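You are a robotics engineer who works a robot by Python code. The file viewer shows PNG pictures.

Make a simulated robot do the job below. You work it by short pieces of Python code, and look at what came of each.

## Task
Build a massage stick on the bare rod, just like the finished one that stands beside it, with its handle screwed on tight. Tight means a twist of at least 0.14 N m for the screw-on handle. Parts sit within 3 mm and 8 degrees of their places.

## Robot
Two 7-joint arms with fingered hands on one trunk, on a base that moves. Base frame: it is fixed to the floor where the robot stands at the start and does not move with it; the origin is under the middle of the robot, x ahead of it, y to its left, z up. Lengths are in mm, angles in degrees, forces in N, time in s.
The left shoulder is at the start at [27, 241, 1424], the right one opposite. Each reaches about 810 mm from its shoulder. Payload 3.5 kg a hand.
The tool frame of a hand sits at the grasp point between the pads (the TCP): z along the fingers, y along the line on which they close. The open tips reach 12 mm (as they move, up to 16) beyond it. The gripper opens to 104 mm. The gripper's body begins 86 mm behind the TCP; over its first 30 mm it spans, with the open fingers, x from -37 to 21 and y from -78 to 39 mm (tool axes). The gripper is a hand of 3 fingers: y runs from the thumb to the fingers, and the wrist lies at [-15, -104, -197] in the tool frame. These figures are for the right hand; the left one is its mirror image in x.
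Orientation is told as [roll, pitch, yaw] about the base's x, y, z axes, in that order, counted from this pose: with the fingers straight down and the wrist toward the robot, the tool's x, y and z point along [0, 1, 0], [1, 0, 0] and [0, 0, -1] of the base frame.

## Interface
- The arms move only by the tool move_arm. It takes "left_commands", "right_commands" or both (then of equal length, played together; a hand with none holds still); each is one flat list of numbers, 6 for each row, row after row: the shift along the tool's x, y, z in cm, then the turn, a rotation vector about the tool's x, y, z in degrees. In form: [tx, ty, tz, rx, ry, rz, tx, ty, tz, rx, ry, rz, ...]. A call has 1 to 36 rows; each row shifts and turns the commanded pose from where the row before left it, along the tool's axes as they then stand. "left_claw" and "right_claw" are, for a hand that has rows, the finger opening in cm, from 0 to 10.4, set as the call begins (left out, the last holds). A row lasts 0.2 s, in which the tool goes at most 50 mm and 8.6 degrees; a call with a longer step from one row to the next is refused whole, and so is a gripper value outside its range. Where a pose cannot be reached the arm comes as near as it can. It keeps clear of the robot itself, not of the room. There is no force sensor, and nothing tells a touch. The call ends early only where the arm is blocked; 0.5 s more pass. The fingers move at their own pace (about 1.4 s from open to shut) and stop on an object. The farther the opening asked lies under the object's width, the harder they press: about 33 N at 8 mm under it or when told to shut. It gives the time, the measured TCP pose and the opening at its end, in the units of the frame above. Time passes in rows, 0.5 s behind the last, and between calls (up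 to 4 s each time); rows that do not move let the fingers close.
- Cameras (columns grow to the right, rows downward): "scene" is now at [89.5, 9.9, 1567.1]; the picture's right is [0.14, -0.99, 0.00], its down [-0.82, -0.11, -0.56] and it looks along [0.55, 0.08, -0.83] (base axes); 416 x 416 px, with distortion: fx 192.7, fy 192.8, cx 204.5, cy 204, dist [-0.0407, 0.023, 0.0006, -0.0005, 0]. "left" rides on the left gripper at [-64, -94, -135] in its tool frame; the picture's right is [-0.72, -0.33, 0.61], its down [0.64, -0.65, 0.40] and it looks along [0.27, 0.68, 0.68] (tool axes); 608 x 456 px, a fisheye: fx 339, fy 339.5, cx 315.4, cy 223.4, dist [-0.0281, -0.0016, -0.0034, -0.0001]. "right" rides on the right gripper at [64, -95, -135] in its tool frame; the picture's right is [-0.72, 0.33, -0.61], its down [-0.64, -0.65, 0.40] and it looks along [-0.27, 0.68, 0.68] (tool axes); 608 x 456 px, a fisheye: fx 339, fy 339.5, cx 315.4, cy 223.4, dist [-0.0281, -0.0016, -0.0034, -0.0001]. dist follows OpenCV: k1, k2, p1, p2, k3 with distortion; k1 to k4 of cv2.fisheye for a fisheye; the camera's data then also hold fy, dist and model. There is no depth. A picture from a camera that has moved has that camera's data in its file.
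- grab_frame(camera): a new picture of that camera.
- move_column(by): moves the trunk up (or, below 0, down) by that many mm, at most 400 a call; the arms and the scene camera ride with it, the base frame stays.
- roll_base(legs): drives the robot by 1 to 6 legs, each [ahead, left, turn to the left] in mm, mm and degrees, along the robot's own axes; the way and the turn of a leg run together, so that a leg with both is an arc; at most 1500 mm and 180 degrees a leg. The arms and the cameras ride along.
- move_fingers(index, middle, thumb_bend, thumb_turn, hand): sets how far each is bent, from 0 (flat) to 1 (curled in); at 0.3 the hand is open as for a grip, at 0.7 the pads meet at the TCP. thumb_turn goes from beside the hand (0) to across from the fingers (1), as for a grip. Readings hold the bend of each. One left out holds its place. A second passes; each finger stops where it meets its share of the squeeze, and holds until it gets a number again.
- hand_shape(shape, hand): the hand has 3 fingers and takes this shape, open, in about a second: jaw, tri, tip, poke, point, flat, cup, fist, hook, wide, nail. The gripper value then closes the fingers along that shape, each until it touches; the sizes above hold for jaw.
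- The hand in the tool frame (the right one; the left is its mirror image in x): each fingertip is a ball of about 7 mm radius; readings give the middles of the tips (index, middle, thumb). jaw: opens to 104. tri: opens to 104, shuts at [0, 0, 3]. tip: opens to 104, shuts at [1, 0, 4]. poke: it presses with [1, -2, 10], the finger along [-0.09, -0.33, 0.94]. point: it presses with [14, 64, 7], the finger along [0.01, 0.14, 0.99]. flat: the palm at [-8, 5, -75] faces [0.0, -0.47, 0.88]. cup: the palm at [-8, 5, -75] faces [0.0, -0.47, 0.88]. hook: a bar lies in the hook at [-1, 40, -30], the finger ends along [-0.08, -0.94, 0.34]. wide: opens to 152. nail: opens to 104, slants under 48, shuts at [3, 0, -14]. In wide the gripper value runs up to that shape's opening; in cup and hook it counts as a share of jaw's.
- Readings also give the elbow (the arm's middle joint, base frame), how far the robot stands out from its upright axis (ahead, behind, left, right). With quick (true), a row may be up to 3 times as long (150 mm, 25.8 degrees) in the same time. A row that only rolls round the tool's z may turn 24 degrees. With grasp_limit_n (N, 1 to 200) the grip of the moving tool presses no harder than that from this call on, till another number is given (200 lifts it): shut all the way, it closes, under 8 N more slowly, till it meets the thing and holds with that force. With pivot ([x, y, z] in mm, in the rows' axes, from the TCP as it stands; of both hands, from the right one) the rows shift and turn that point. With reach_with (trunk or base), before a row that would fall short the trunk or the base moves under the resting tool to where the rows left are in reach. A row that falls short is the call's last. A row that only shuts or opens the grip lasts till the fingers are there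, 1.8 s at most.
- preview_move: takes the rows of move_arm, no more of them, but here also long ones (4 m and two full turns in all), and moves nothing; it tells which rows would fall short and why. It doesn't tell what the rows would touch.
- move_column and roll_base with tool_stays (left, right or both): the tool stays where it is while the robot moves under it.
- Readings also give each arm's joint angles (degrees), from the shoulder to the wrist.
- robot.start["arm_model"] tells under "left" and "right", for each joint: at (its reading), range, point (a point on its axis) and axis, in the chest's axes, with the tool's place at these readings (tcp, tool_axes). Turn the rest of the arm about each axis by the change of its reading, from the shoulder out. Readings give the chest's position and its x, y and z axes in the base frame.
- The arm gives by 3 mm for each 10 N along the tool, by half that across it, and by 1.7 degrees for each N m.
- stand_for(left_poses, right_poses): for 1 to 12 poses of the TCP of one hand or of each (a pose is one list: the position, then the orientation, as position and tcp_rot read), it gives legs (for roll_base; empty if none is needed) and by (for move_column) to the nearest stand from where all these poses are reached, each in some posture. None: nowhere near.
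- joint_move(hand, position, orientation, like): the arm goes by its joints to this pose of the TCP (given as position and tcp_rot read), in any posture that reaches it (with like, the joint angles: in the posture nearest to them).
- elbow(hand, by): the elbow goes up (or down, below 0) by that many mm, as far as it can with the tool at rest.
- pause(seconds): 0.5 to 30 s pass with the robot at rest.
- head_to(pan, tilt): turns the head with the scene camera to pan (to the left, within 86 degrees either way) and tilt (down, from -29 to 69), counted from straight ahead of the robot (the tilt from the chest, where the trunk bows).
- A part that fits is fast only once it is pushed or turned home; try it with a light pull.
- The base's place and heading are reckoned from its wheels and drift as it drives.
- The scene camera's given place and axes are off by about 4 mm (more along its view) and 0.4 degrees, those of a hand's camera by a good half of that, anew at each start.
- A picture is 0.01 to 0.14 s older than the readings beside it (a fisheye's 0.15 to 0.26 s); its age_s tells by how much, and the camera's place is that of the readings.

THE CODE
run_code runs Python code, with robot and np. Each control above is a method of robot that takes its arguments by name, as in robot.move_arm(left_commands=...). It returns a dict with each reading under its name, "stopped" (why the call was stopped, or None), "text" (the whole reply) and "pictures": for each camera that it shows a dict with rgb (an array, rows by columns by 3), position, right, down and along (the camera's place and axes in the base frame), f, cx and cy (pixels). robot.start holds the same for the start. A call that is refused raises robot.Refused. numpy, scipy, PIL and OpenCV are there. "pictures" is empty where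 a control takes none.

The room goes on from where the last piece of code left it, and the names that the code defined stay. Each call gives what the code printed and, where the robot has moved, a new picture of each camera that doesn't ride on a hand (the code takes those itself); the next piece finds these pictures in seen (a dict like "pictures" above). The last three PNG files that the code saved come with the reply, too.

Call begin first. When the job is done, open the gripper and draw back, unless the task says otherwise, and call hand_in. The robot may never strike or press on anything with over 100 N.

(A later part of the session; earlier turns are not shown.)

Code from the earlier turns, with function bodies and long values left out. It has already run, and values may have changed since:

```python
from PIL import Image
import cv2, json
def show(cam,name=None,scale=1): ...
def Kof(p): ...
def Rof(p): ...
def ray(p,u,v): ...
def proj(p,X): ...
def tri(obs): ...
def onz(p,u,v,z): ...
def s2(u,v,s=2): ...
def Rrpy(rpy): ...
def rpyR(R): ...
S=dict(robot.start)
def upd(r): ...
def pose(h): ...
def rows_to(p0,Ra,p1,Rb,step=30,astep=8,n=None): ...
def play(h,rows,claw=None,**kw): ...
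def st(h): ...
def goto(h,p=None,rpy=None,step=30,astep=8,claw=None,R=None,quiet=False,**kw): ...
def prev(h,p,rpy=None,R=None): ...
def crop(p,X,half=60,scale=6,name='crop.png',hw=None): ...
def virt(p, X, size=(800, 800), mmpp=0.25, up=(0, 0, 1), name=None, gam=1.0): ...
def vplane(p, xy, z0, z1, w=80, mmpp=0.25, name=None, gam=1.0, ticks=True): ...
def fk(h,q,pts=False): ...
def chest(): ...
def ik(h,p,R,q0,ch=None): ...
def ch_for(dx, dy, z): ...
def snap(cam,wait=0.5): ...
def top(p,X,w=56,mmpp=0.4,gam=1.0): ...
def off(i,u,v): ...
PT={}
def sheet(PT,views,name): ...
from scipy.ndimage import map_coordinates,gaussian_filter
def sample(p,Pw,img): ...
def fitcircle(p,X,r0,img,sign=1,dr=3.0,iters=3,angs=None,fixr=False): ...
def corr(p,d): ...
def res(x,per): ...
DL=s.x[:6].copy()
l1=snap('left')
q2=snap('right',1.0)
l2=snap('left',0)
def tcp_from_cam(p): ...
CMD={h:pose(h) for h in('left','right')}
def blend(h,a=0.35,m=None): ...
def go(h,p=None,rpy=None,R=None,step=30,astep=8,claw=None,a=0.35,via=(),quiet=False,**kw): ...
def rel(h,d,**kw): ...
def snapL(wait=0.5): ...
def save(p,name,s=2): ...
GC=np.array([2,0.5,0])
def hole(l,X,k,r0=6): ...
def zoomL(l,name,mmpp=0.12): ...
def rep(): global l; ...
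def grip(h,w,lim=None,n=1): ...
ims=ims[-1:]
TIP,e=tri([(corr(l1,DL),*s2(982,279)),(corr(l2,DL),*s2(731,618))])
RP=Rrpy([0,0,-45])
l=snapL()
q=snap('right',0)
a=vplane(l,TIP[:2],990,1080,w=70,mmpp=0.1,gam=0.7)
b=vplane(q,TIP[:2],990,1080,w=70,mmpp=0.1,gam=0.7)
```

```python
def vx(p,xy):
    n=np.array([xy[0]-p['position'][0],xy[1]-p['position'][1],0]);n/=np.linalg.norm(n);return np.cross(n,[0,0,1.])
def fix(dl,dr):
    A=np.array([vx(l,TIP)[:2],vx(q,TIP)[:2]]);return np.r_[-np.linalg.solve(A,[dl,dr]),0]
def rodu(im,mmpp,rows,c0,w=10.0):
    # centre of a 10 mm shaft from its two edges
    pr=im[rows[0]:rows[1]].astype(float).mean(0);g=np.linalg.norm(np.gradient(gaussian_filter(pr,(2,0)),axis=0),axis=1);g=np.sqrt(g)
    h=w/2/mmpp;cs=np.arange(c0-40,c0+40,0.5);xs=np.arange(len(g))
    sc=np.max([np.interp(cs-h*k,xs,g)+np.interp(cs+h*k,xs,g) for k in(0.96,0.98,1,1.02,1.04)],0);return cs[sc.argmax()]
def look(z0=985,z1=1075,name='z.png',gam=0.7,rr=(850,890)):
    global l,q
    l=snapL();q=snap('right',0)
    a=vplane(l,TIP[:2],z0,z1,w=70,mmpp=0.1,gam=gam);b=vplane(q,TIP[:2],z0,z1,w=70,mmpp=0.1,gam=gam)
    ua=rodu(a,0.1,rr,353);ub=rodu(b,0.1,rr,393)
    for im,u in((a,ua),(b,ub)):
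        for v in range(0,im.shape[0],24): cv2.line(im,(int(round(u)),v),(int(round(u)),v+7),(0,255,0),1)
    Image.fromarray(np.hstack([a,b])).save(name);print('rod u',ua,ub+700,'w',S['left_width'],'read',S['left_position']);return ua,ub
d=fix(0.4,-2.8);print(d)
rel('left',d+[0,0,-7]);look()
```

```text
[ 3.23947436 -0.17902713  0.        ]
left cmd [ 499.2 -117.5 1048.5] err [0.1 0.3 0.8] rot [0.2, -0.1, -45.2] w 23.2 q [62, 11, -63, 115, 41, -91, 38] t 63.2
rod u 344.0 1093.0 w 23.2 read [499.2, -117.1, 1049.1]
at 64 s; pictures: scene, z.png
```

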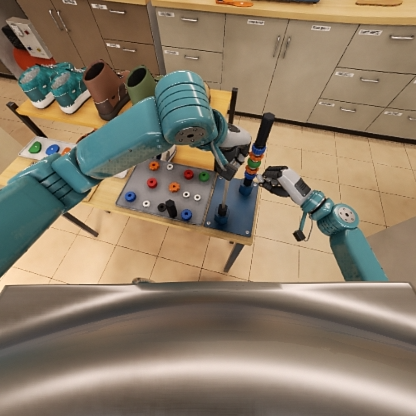

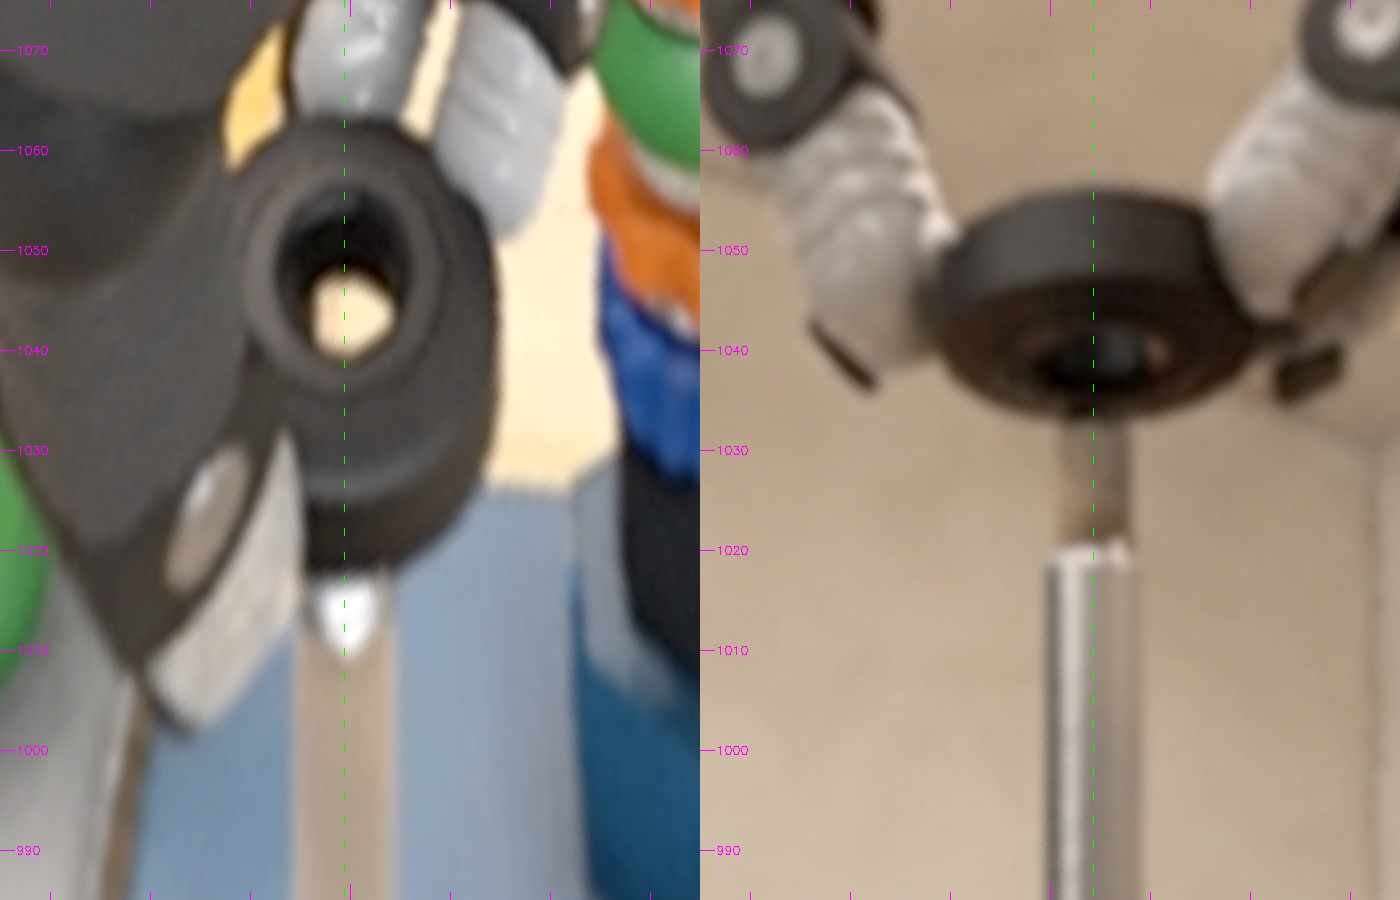

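```python
rel('left',[0.2,0,-14],step=3);look(name='z1.png')
rel('left',[0,0,-16],step=3);look(z0=955,z1=1045,name='z2.png')
```

```text
left cmd [ 499.4 -117.5 1034.5] err [-0.2  1.  -0.1] rot [0.2, 0.0, -45.1] w 23.2 q [60, 12, -64, 115, 39, -89, 37] t 65.1
rod u 362.0 1093.0 w 23.2 read [499.2, -116.6, 1034.5]
left cmd [ 499.4 -117.5 1018.5] err [ 0.5  0.1 -1.7] rot [0.2, 0.0, -45.1] w 23.2 q [58, 13, -65, 114, 37, -87, 37] t 67.2
rod u 350.0 1094.0 w 23.2 read [500.0, -117.4, 1016.9]
at 68 s; pictures: scene, z1.png, z2.png
```

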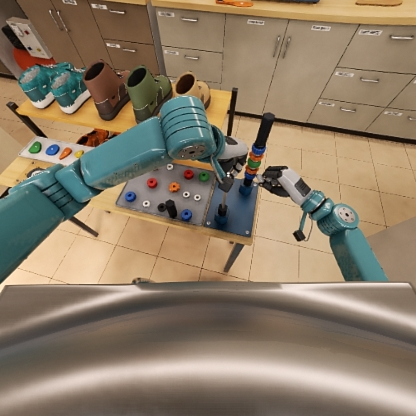

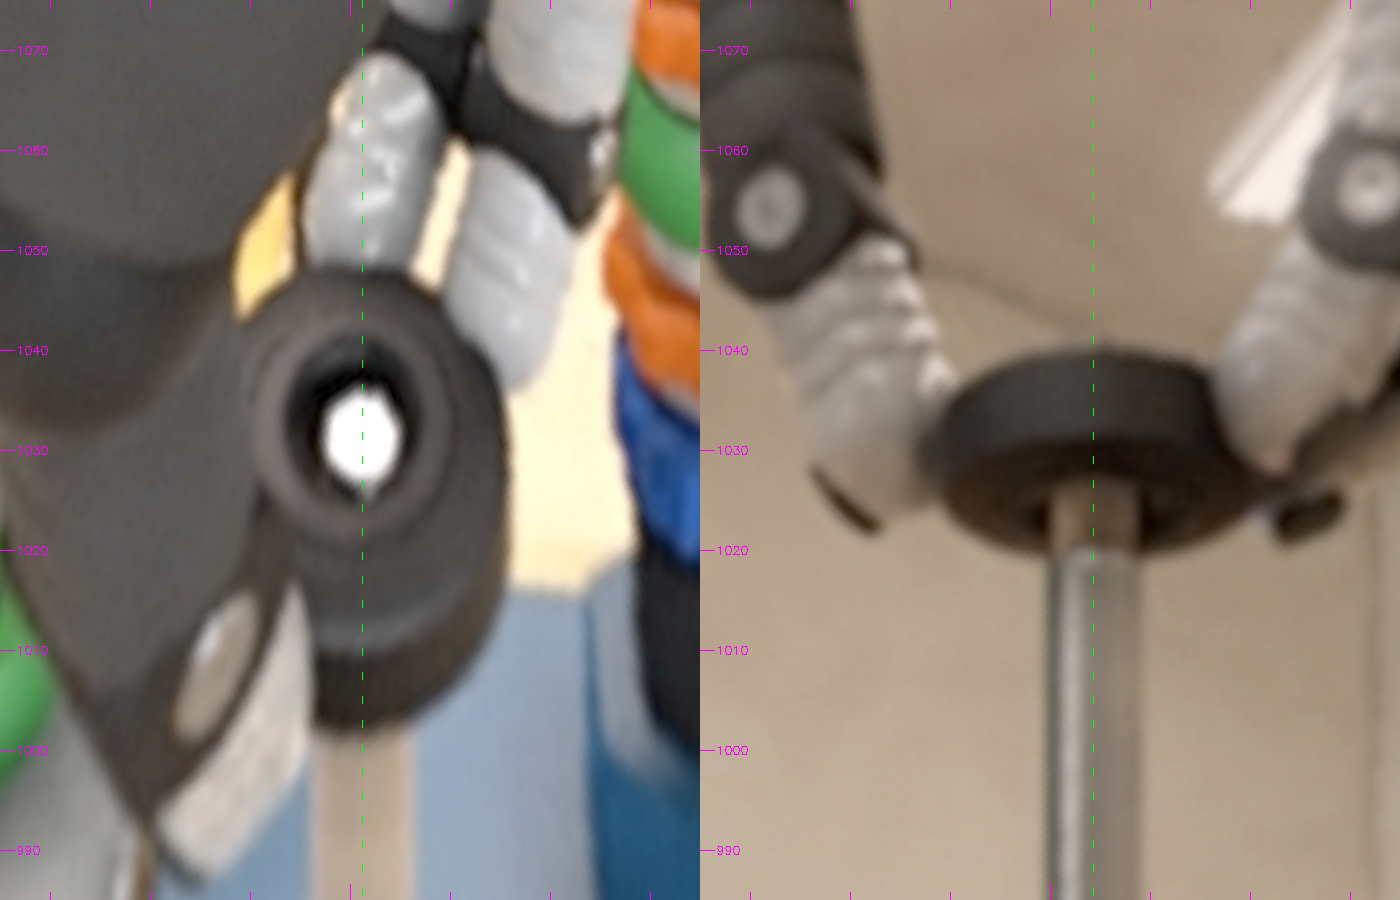

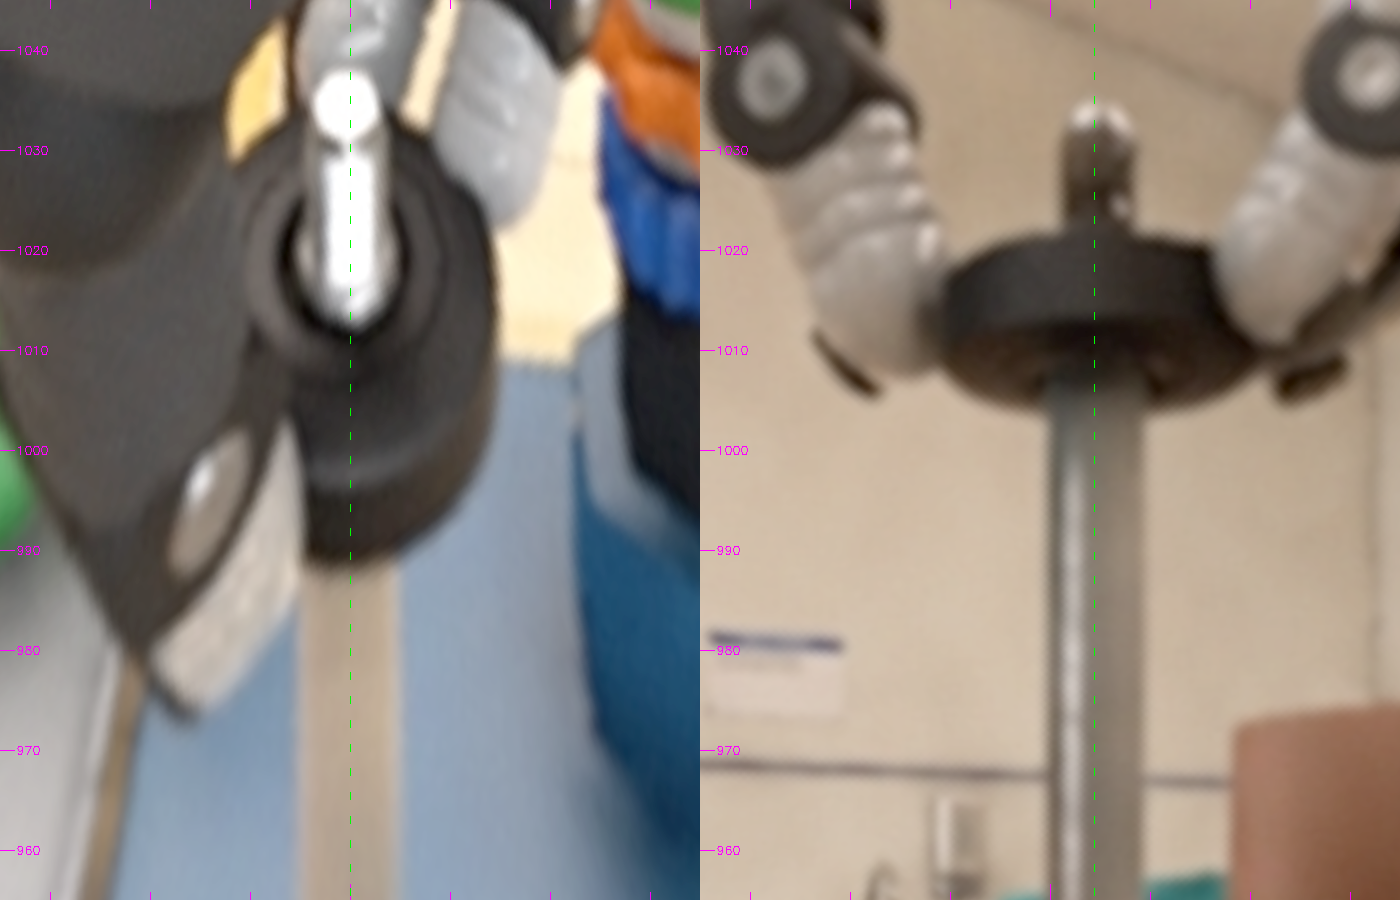

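```python
rel('left',[0,0.2,-30],step=5);q=snap('right');l=snapL(0)
vplane(q,TIP[:2],950,1110,w=160,mmpp=0.16,name='z.png',gam=0.7);save(l,'left.png')
```

```text
left cmd [ 499.4 -117.3  988.5] err [-1.   0.2 -0.7] rot [0.2, 0.0, -45.1] w 23.2 q [56, 14, -67, 113, 34, -83, 36] t 69.6
at 70 s; pictures: scene, z.png, left.png
```

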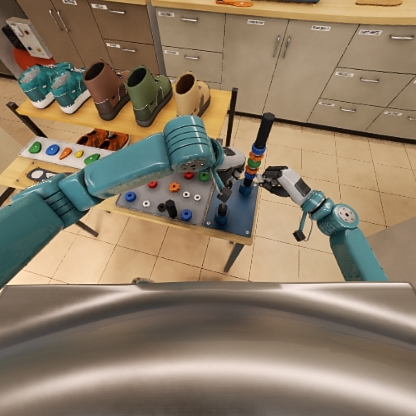

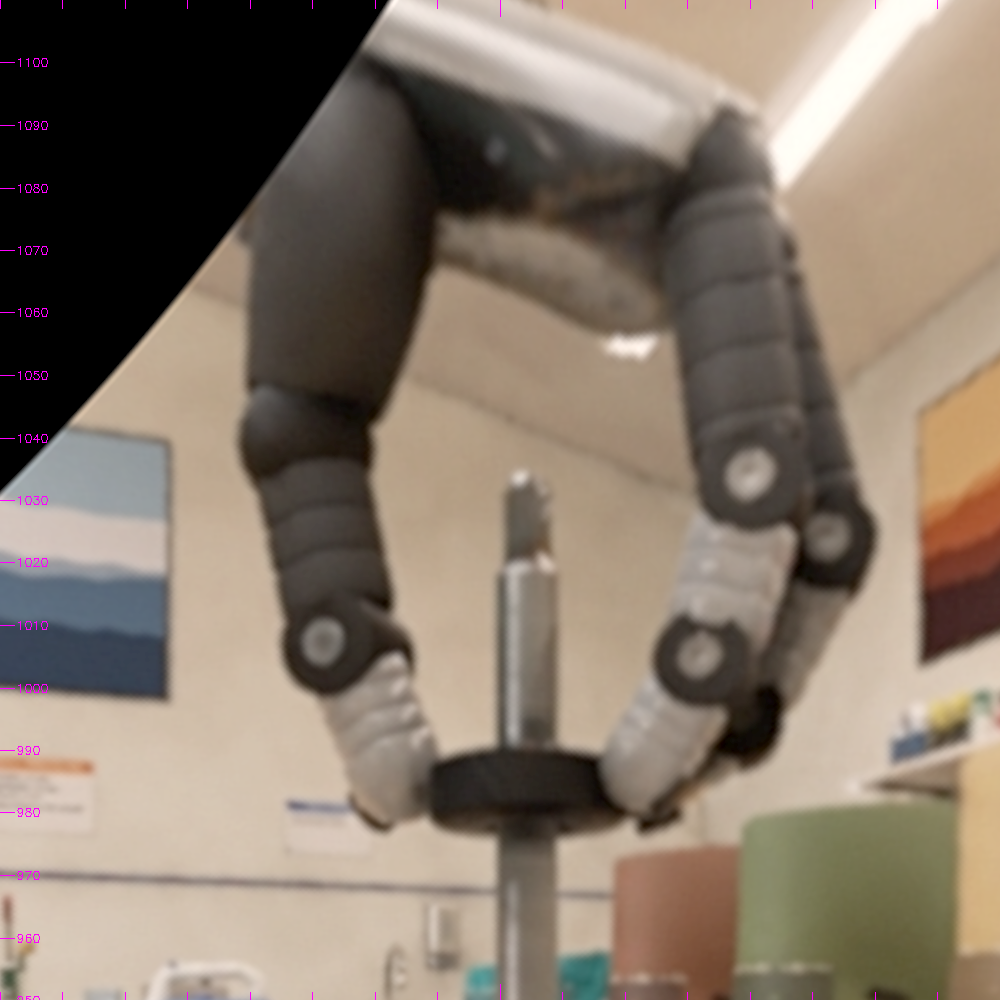

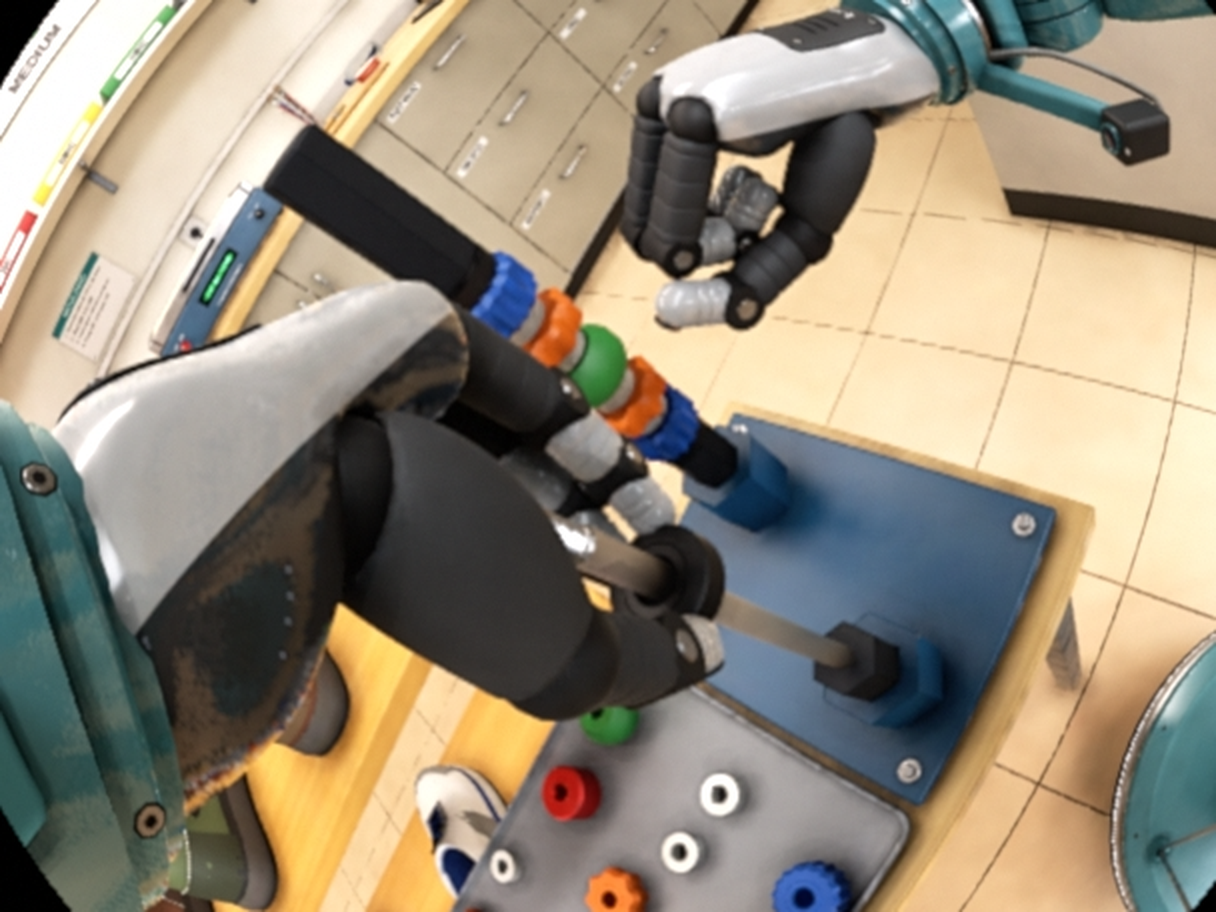

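```python
rel('left',[0,0.1,-20],step=5)
grip('left',4.6);upd(robot.pause(seconds=0.5))
rel('left',[0,0,105],step=20)
def stack(name='stack.png',z0=830,z1=1060,mmpp=0.22):
    global q
    q=snap('right');vplane(q,TIP[:2]+[3,-3],z0,z1,w=90,mmpp=mmpp,name=name,gam=0.7)
stack();l=snapL(0);save(l,'left.png')
```

```text
left cmd [ 499.4 -117.2  968.5] err [ 0.4 -0.5 -1.1] rot [0.2, 0.0, -45.1] w 24.4 q [54, 14, -69, 112, 32, -80, 36] t 71.4
left cmd [ 499.4 -117.2 1073.5] err [-1.1  1.6 -0.5] rot [0.2, 0.0, -45.1] w 44.7 q [65, 10, -61, 116, 44, -94, 38] t 74.9
at 75 s; pictures: scene, stack.png, left.png
```

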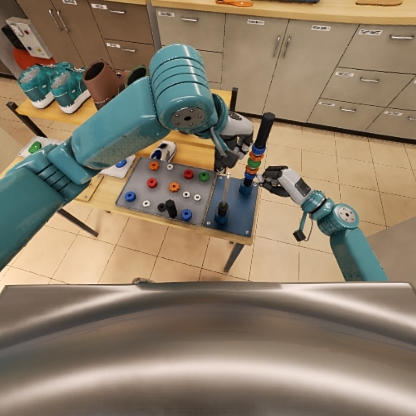

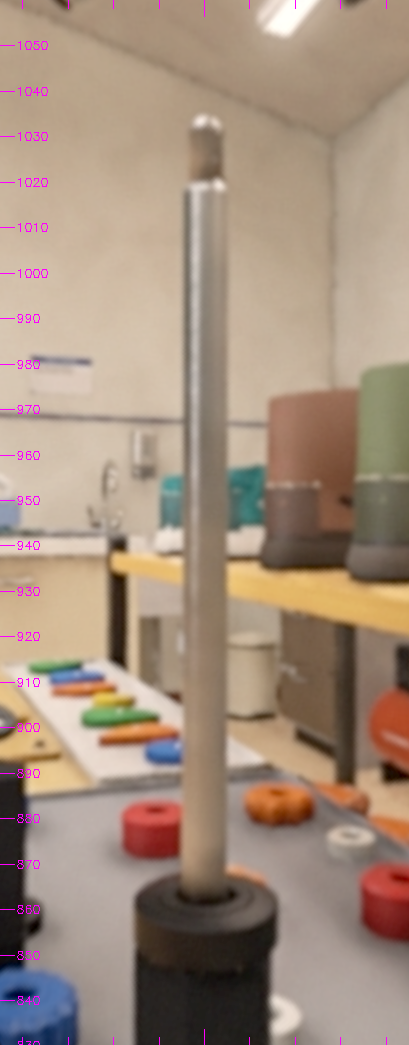

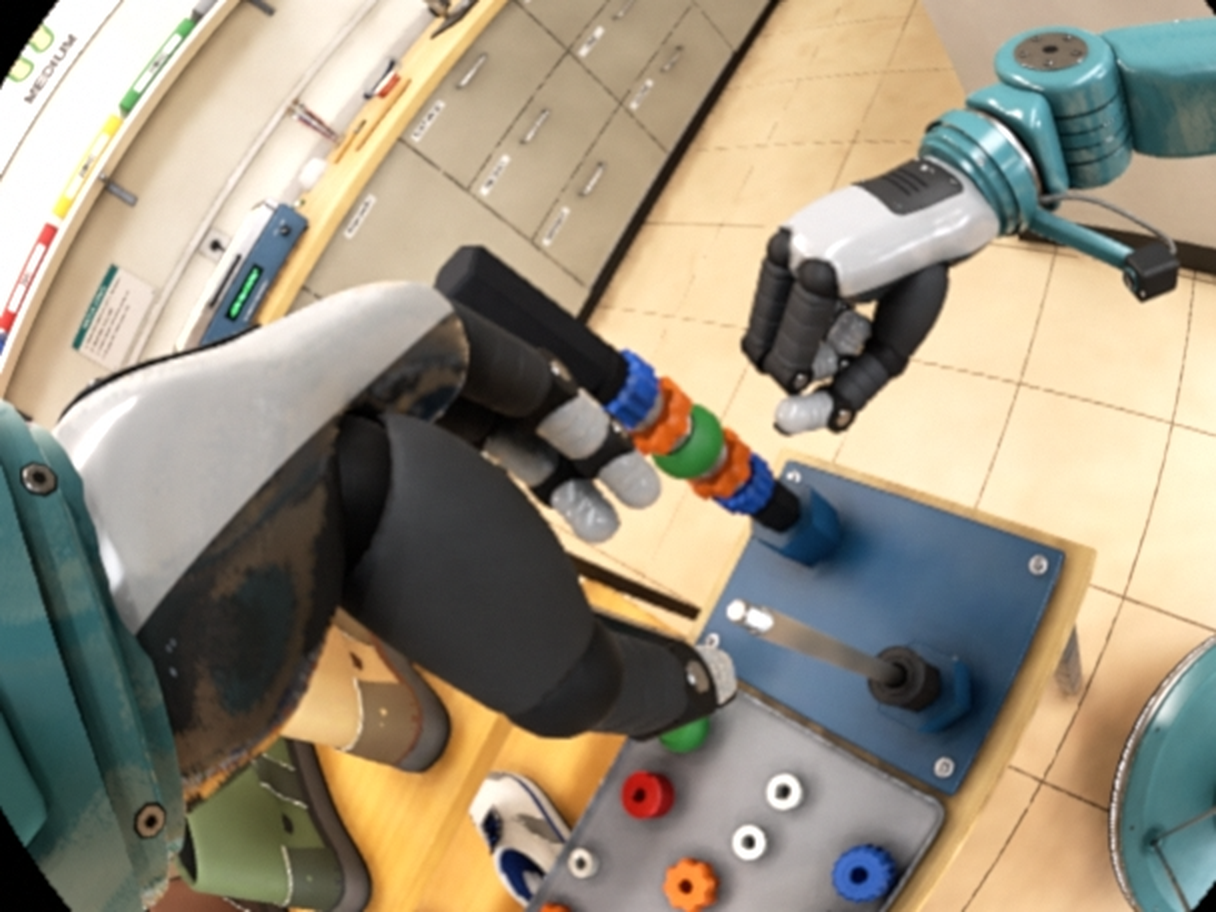

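```python
ZT={'b':787.0,'o':779.5,'g':790.5,'w':773.0,'k':772.5}
DIA={'b':39,'o':43,'g':42,'w':25,'k':30}
ZG={'b':780.5,'o':777.0,'g':780.0,'w':775.5,'k':775.5}
def approach(k,yaw,via=None,zh=860,gc=GC):
    global l,ims
    R=Rrpy([0,0,yaw]);t=k[0];X=np.r_[PT[k][:2],ZT[t]]
    if via is None: via=[([570,20,1075],None)]
    go('left',np.r_[X[:2],zh]-R@gc,[0,0,yaw],via=via,claw=(DIA[t]+15)/10)
    go('left',np.r_[X[:2],ZT[t]+20]-R@gc,[0,0,yaw],step=15)
    l=snapL();c,r,e=hole(l,X,k,7 if t=='k' else 5.7);tt,Rt=tcp_from_cam(l['raw']);ct=Rt.T@(c-tt)
    print('hole',c.round(1),round(r,1),round(e,2),'in tool',ct.round(1))
    ims=[zoomL(l,None,0.14)['rgb']]
    d=R@np.r_[ct[:2]-gc[:2],0]
    if np.linalg.norm(d)>4: Image.fromarray(ims[0]).save('z.png');raise RuntimeError('part not where expected')
    rel('left',d*0.8,quiet=True)
    rel('left',[0,0,ZG[t]-CMD['left'][0][2]],step=5);rep()
    Image.fromarray(np.hstack(ims)).save('z.png')
def take(lim=8):
    global ims
    ims=[];grip('left',0,lim);rep();rel('left',[0,0,40],step=8);rep();Image.fromarray(np.hstack(ims)).save('z.png')
approach('b2',-20)
```

```text
left cmd [586.4 226.  860. ] err [-0.6  1.2 -0.3] rot [-0.2, 0.0, -19.9] w 53.9 q [30, 53, -45, 100, 44, -48, 18] t 79.0
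left cmd [586.4 226.  807. ] err [0.  0.6 0.4] rot [-0.1, 0.2, -19.9] w 53.9 q [28, 48, -47, 91, 42, -41, 16] t 80.2
hole [586.3 226.2 787. ] 5.5 0.17 in tool [ 1.   0.1 20.3]
left cmd [585.8 225.6 780.5] err [ 0.1 -0.5  0.6] rot [0.4, 0.2, -19.9] w 53.9 q [27, 46, -48, 86, 40, -38, 14] t 82.5
cmd [585.8 225.6 780.5] read [586.0, 225.2, 781.3] cam [585.3 224.8 781.7] [[-6.2, 34.1, 3.8], [11.8, 34.5, 3.1], [0.2, -34.7, 3.1]] [0.49, 0.49, 0.49, 1.0] 53.9
at 83 s; pictures: scene, z.png
```

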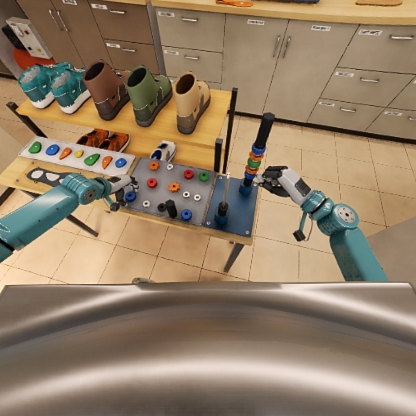

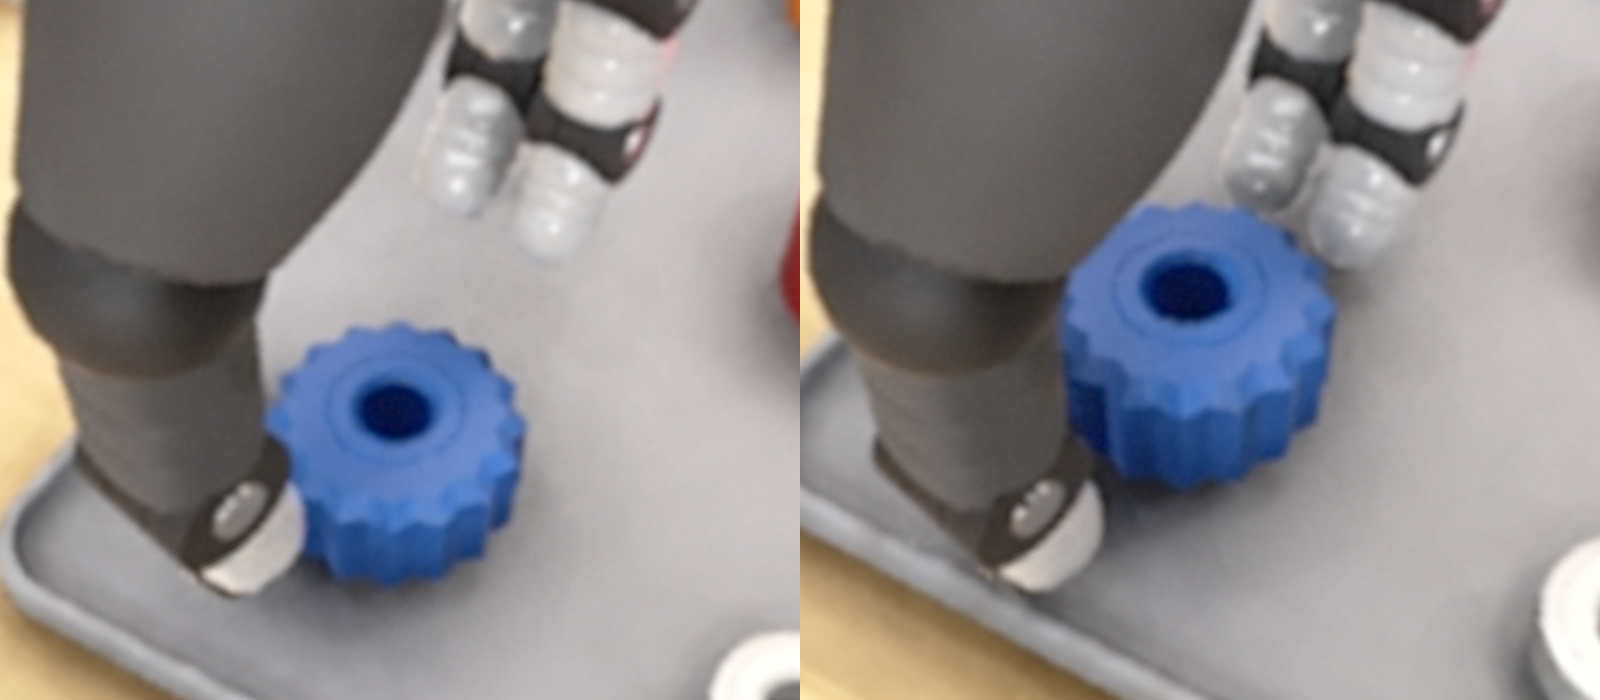

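```python
take(10)
HOV=np.array([499.3,-117.3])
def hover(z,mid=None):
    p=CMD['left'][0]
    via=[(np.r_[p[:2],900],None),(mid if mid is not None else [570,20,1075],[0,0,-45]),([503,-108,1075],[0,0,-45])]
    go('left',np.r_[HOV,z],[0,0,-45],via=via,step=25)
assert S['left_width']>25
hover(1058);look(name='z1.png')
```

```text
cmd [585.8 225.6 780.5] read [586.0, 225.4, 781.3] cam [585.3 225.  781.7] [[-5.5, 21.4, 4.0], [11.2, 21.9, 3.9], [0.0, -24.4, 3.4]] [0.59, 0.58, 0.56, 1.0] 31.2
left cmd [585.8 225.6 820.5] err [-0.5 -1.   0.7] rot [0.4, 0.1, -19.9] w 29.1 q [28, 50, -46, 94, 41, -44, 17] t 86.3
cmd [585.8 225.6 820.5] read [585.3, 224.9, 820.7] cam [585.7 225.1 819.6] [[-5.5, 21.4, 4.0], [11.2, 21.9, 3.9], [0.0, -24.4, 3.4]] [0.59, 0.59, 0.57, 1.0] 29.1
left cmd [ 499.3 -117.3 1058. ] err [-1.1 -1.3 -1.2] rot [0.4, 0.0, -45.1] w 28.8 q [62, 11, -62, 115, 41, -92, 37] t 91.7
rod u 348.0 1093.0 w 28.8 read [498.2, -118.6, 1056.9]
at 92 s; pictures: scene, z.png, z1.png
```

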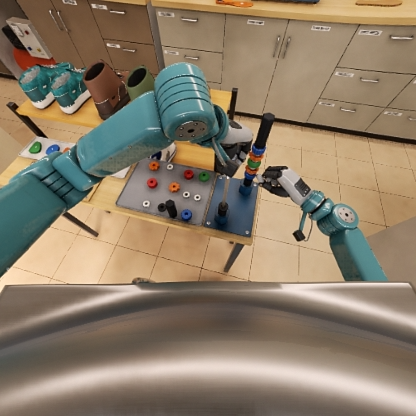

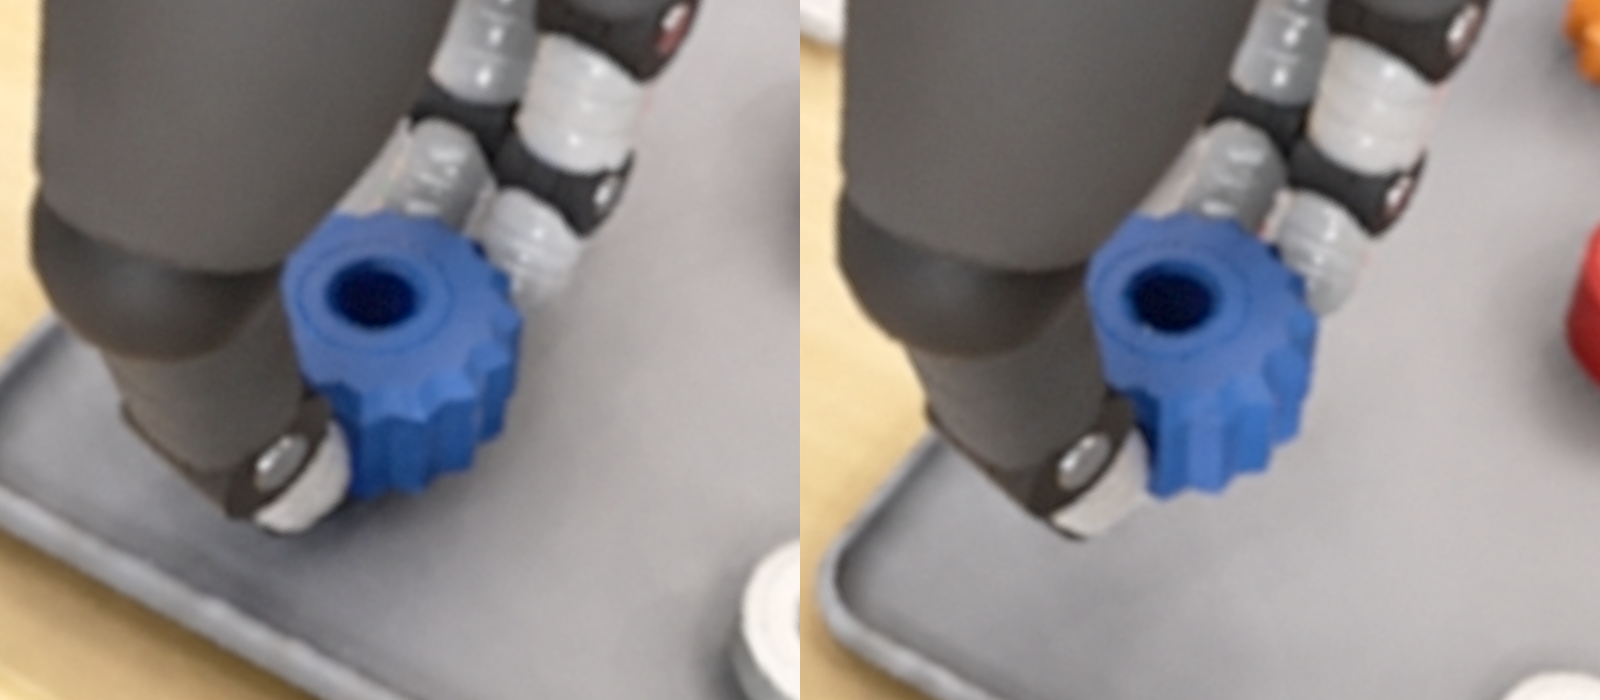

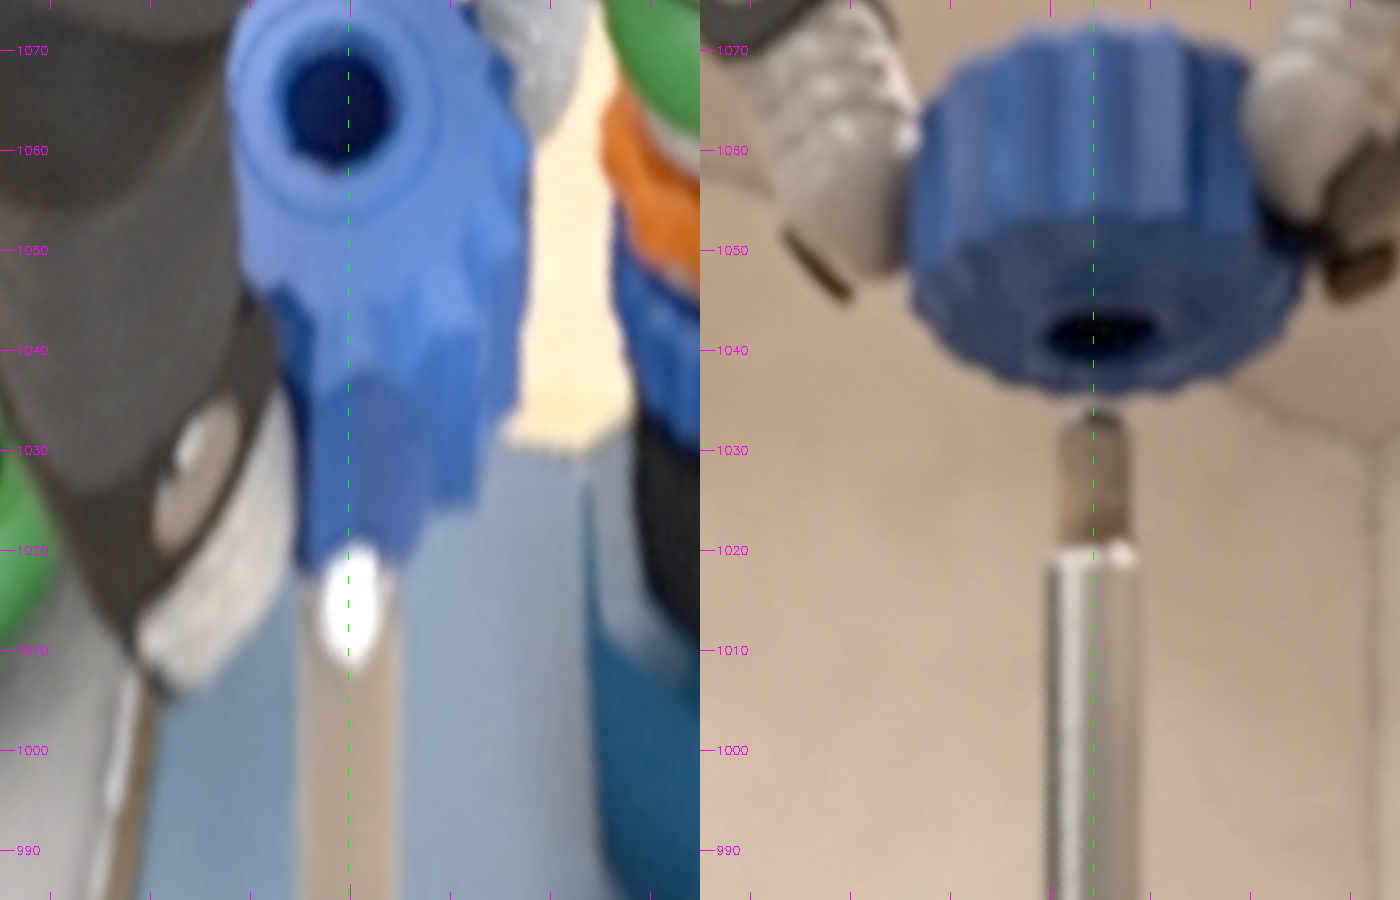

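```python
d=fix(-1.1,0.7);print(d)
rel('left',d+[0,0,-6]);look(name='z1.png')
```

```text
[-1.41081499 -0.86297749  0.        ]
left cmd [ 497.5 -118.6 1051.6] err [-0.8 -0.8  0.3] rot [0.3, -0.1, -45.1] w 29.2 q [62, 11, -63, 115, 41, -91, 38] t 92.7
rod u 356.0 1093.0 w 29.2 read [496.6, -119.4, 1051.7]
at 93 s; pictures: scene, z1.png
```

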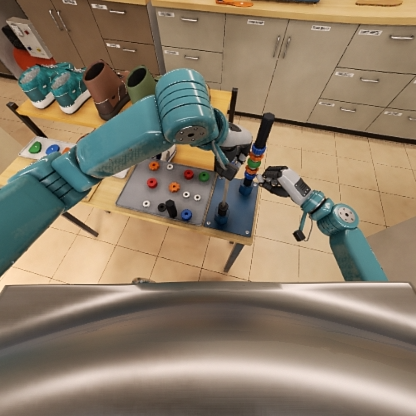

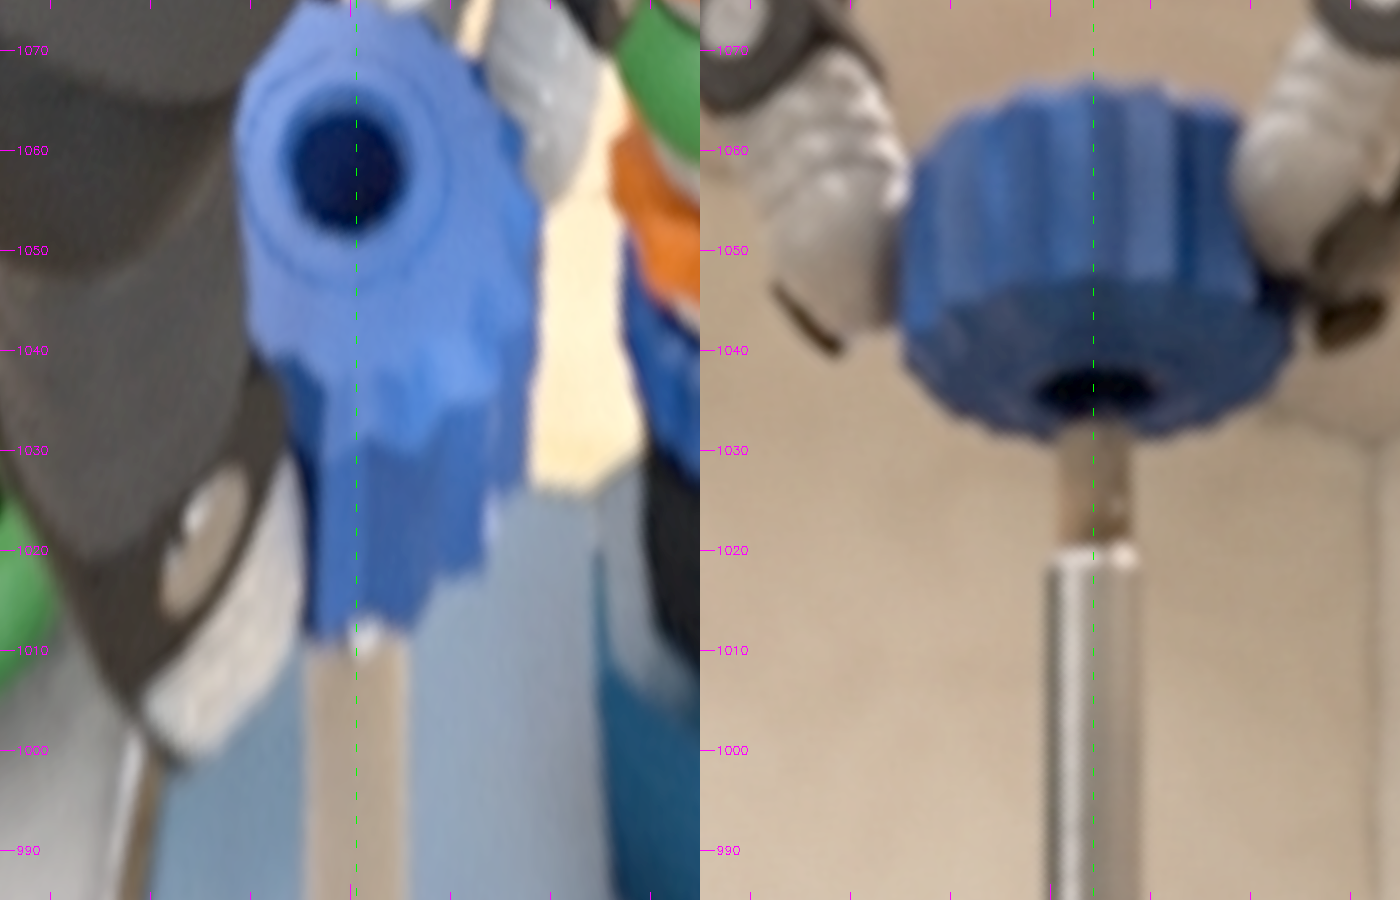

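```python
rel('left',fix(-0.6,0)+[0,0,-10],step=3,quiet=True)
rel('left',[0,0,-22],step=3);look(z0=960,z1=1050,name='z1.png')
```

```text
left cmd [ 497.1 -119.2 1019.6] err [-0.  -0.5 -0.3] rot [0.3, 0.0, -45.3] w 29.2 q [59, 12, -66, 114, 37, -87, 37] t 96.2
rod u 346.0 1097.0 w 29.2 read [497.2, -119.7, 1019.5]
at 97 s; pictures: scene, z1.png
```

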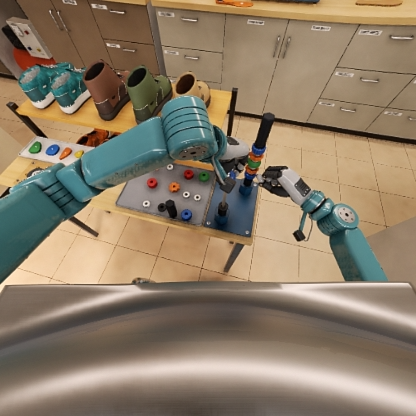

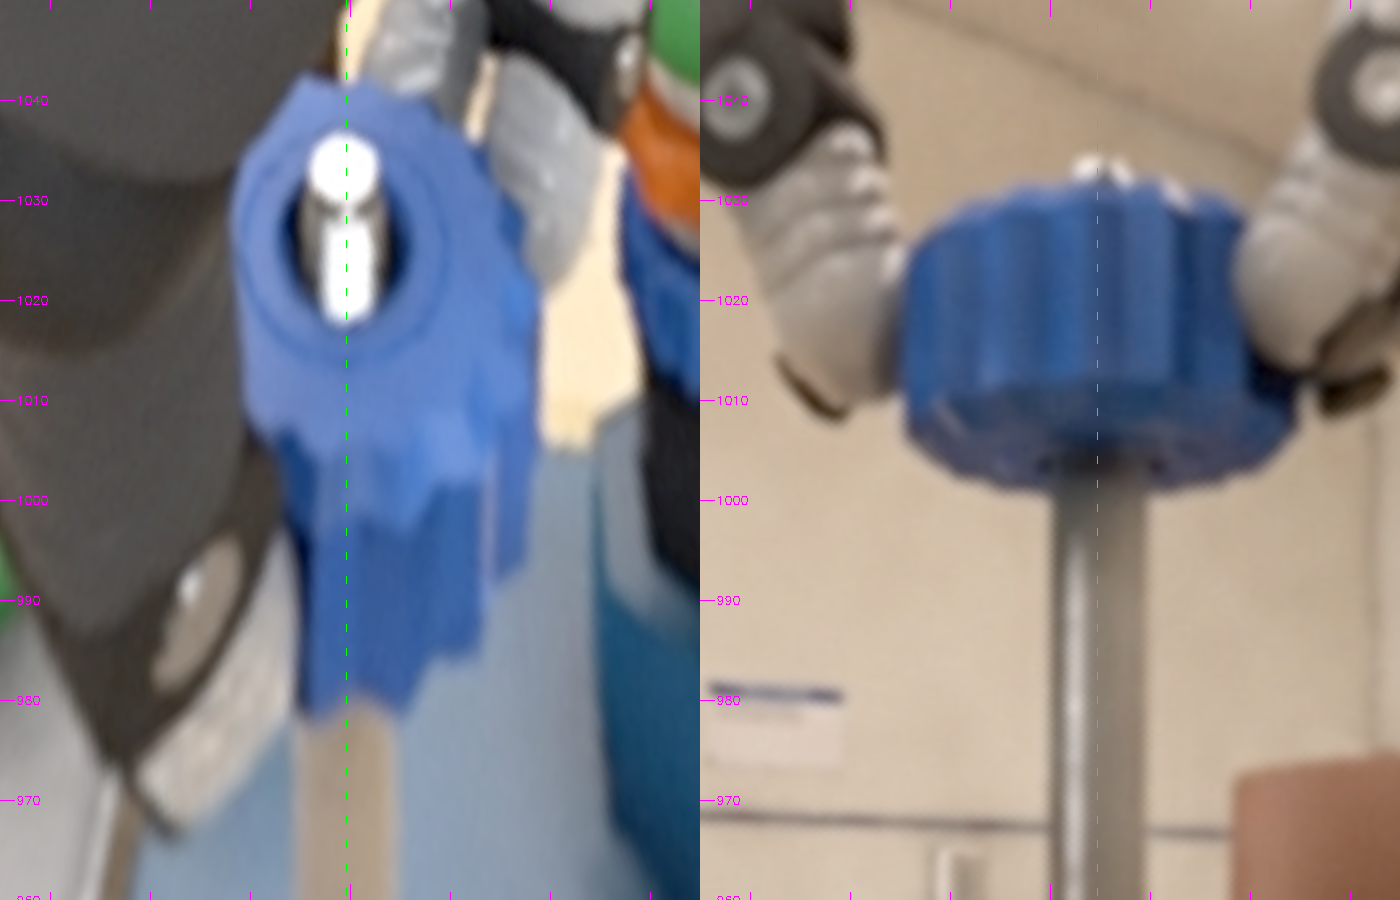

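```python
def drop(t,z=968):
    rel('left',[0,0,z-CMD['left'][0][2]],step=6)
    grip('left',(DIA[t]+12)/10);upd(robot.pause(seconds=0.5))
    rel('left',[0,0,1075-z],step=20);stack()
drop('b')
approach('w3',-20)
```

```text
left cmd [ 497.1 -119.2  968. ] err [-0.1 -0.4  1.3] rot [0.3, 0.0, -45.3] w 29.1 q [54, 14, -69, 112, 32, -81, 36] t 98.8
left cmd [ 497.1 -119.2 1075. ] err [-0.9 -0.4  0.7] rot [0.3, -0.1, -45.2] w 49.2 q [66, 11, -62, 116, 44, -93, 40] t 102.3
left cmd [557.5 161.6 860. ] err [-1.6 -0.5  1.7] rot [-0.2, 0.2, -19.7] w 40.7 q [30, 50, -51, 109, 32, -55, 33] t 106.2
left cmd [557.5 161.6 793. ] err [-0.1  1.  -0.6] rot [-0.1, 0.3, -19.7] w 40.7 q [27, 44, -52, 98, 27, -45, 31] t 107.6
hole [561.3 163.3 773. ] 5.7 0.18 in tool [ 2.7  2.8 21.2]
left cmd [559.4 161.9 775.5] err [ 0.4 -1.8  0.4] rot [-0.1, 0.3, -19.7] w 39.0 q [26, 43, -53, 94, 26, -43, 30] t 109.8
cmd [559.4 161.9 775.5] read [559.8, 160.0, 776.0] cam [560.6 160.6 776.9] [[-5.6, 26.8, 4.4], [11.0, 27.0, 4.2], [-0.2, -26.8, 3.2]] [0.55, 0.55, 0.55, 1.0] 39.0
at 110 s; pictures: scene, stack.png, z.png
```

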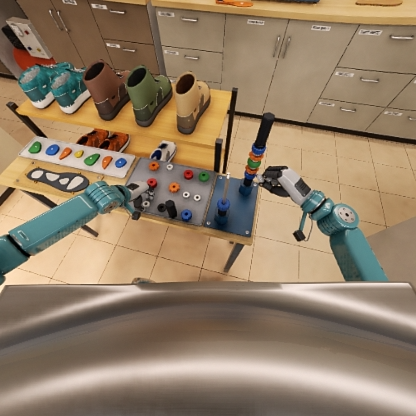

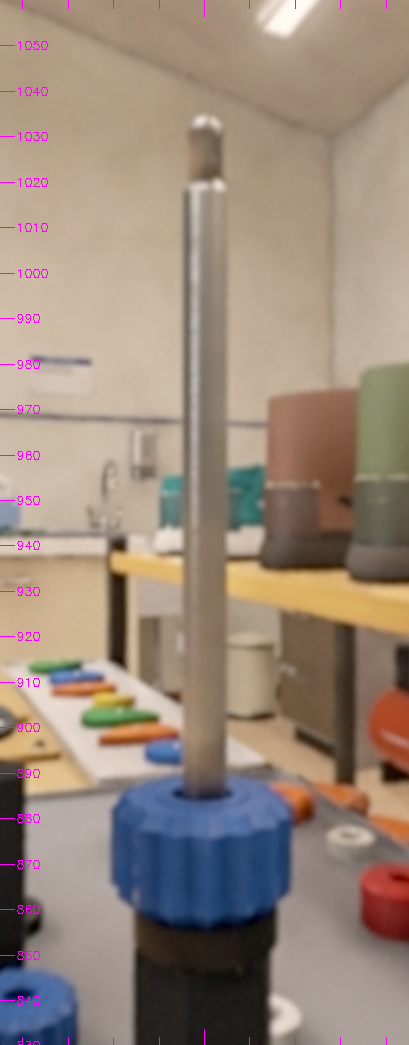

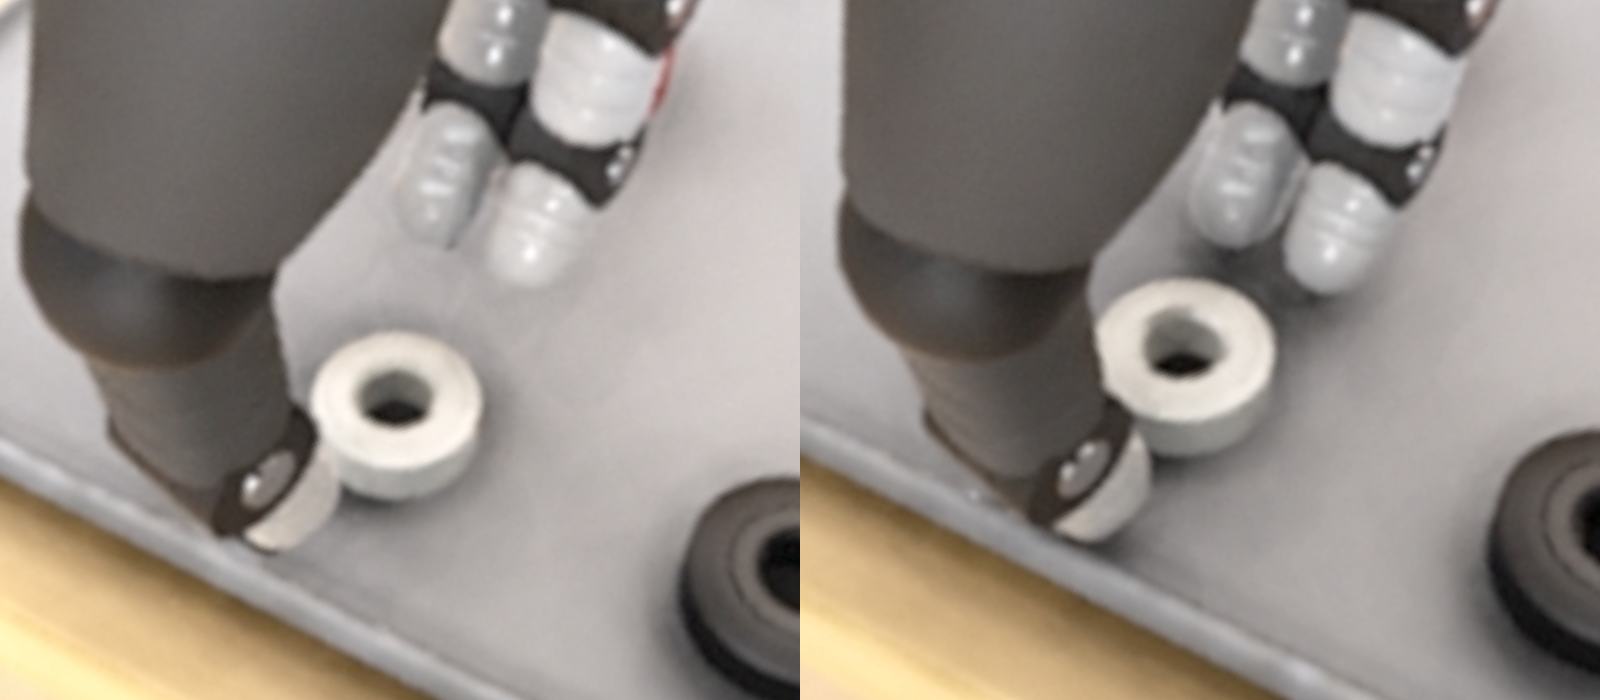

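```python
c,r,e=hole(l,np.r_[PT['w3'][:2],773],'w',5.7);tt,Rt=tcp_from_cam(l['raw']);print(c,r,e,Rt.T@(c-tt))
take(8)
```

```text
[559.60947492 162.97708852 773.        ] 5.556494058379507 0.11564109893704 [ 1.89884048 -1.7511453   3.9383686 ]
cmd [559.4 161.9 775.5] read [559.2, 161.7, 776.5] cam [558.2 160.3 775.7] [[-6.0, 15.7, 4.0], [11.2, 15.7, 4.1], [-0.8, -18.1, 2.9]] [0.64, 0.64, 0.62, 1.0] 19.0
left cmd [559.4 161.9 815.5] err [-0.5 -0.7  0.8] rot [-0.1, 0.3, -19.7] w 18.6 q [29, 47, -53, 102, 28, -48, 32] t 113.4
cmd [559.4 161.9 815.5] read [558.9, 161.2, 816.1] cam [559.3 160.9 816.6] [[-6.0, 15.7, 4.0], [10.9, 15.2, 3.9], [-0.2, -17.7, 2.7]] [0.64, 0.64, 0.62, 1.0] 18.5
at 114 s; pictures: scene, z.png
```

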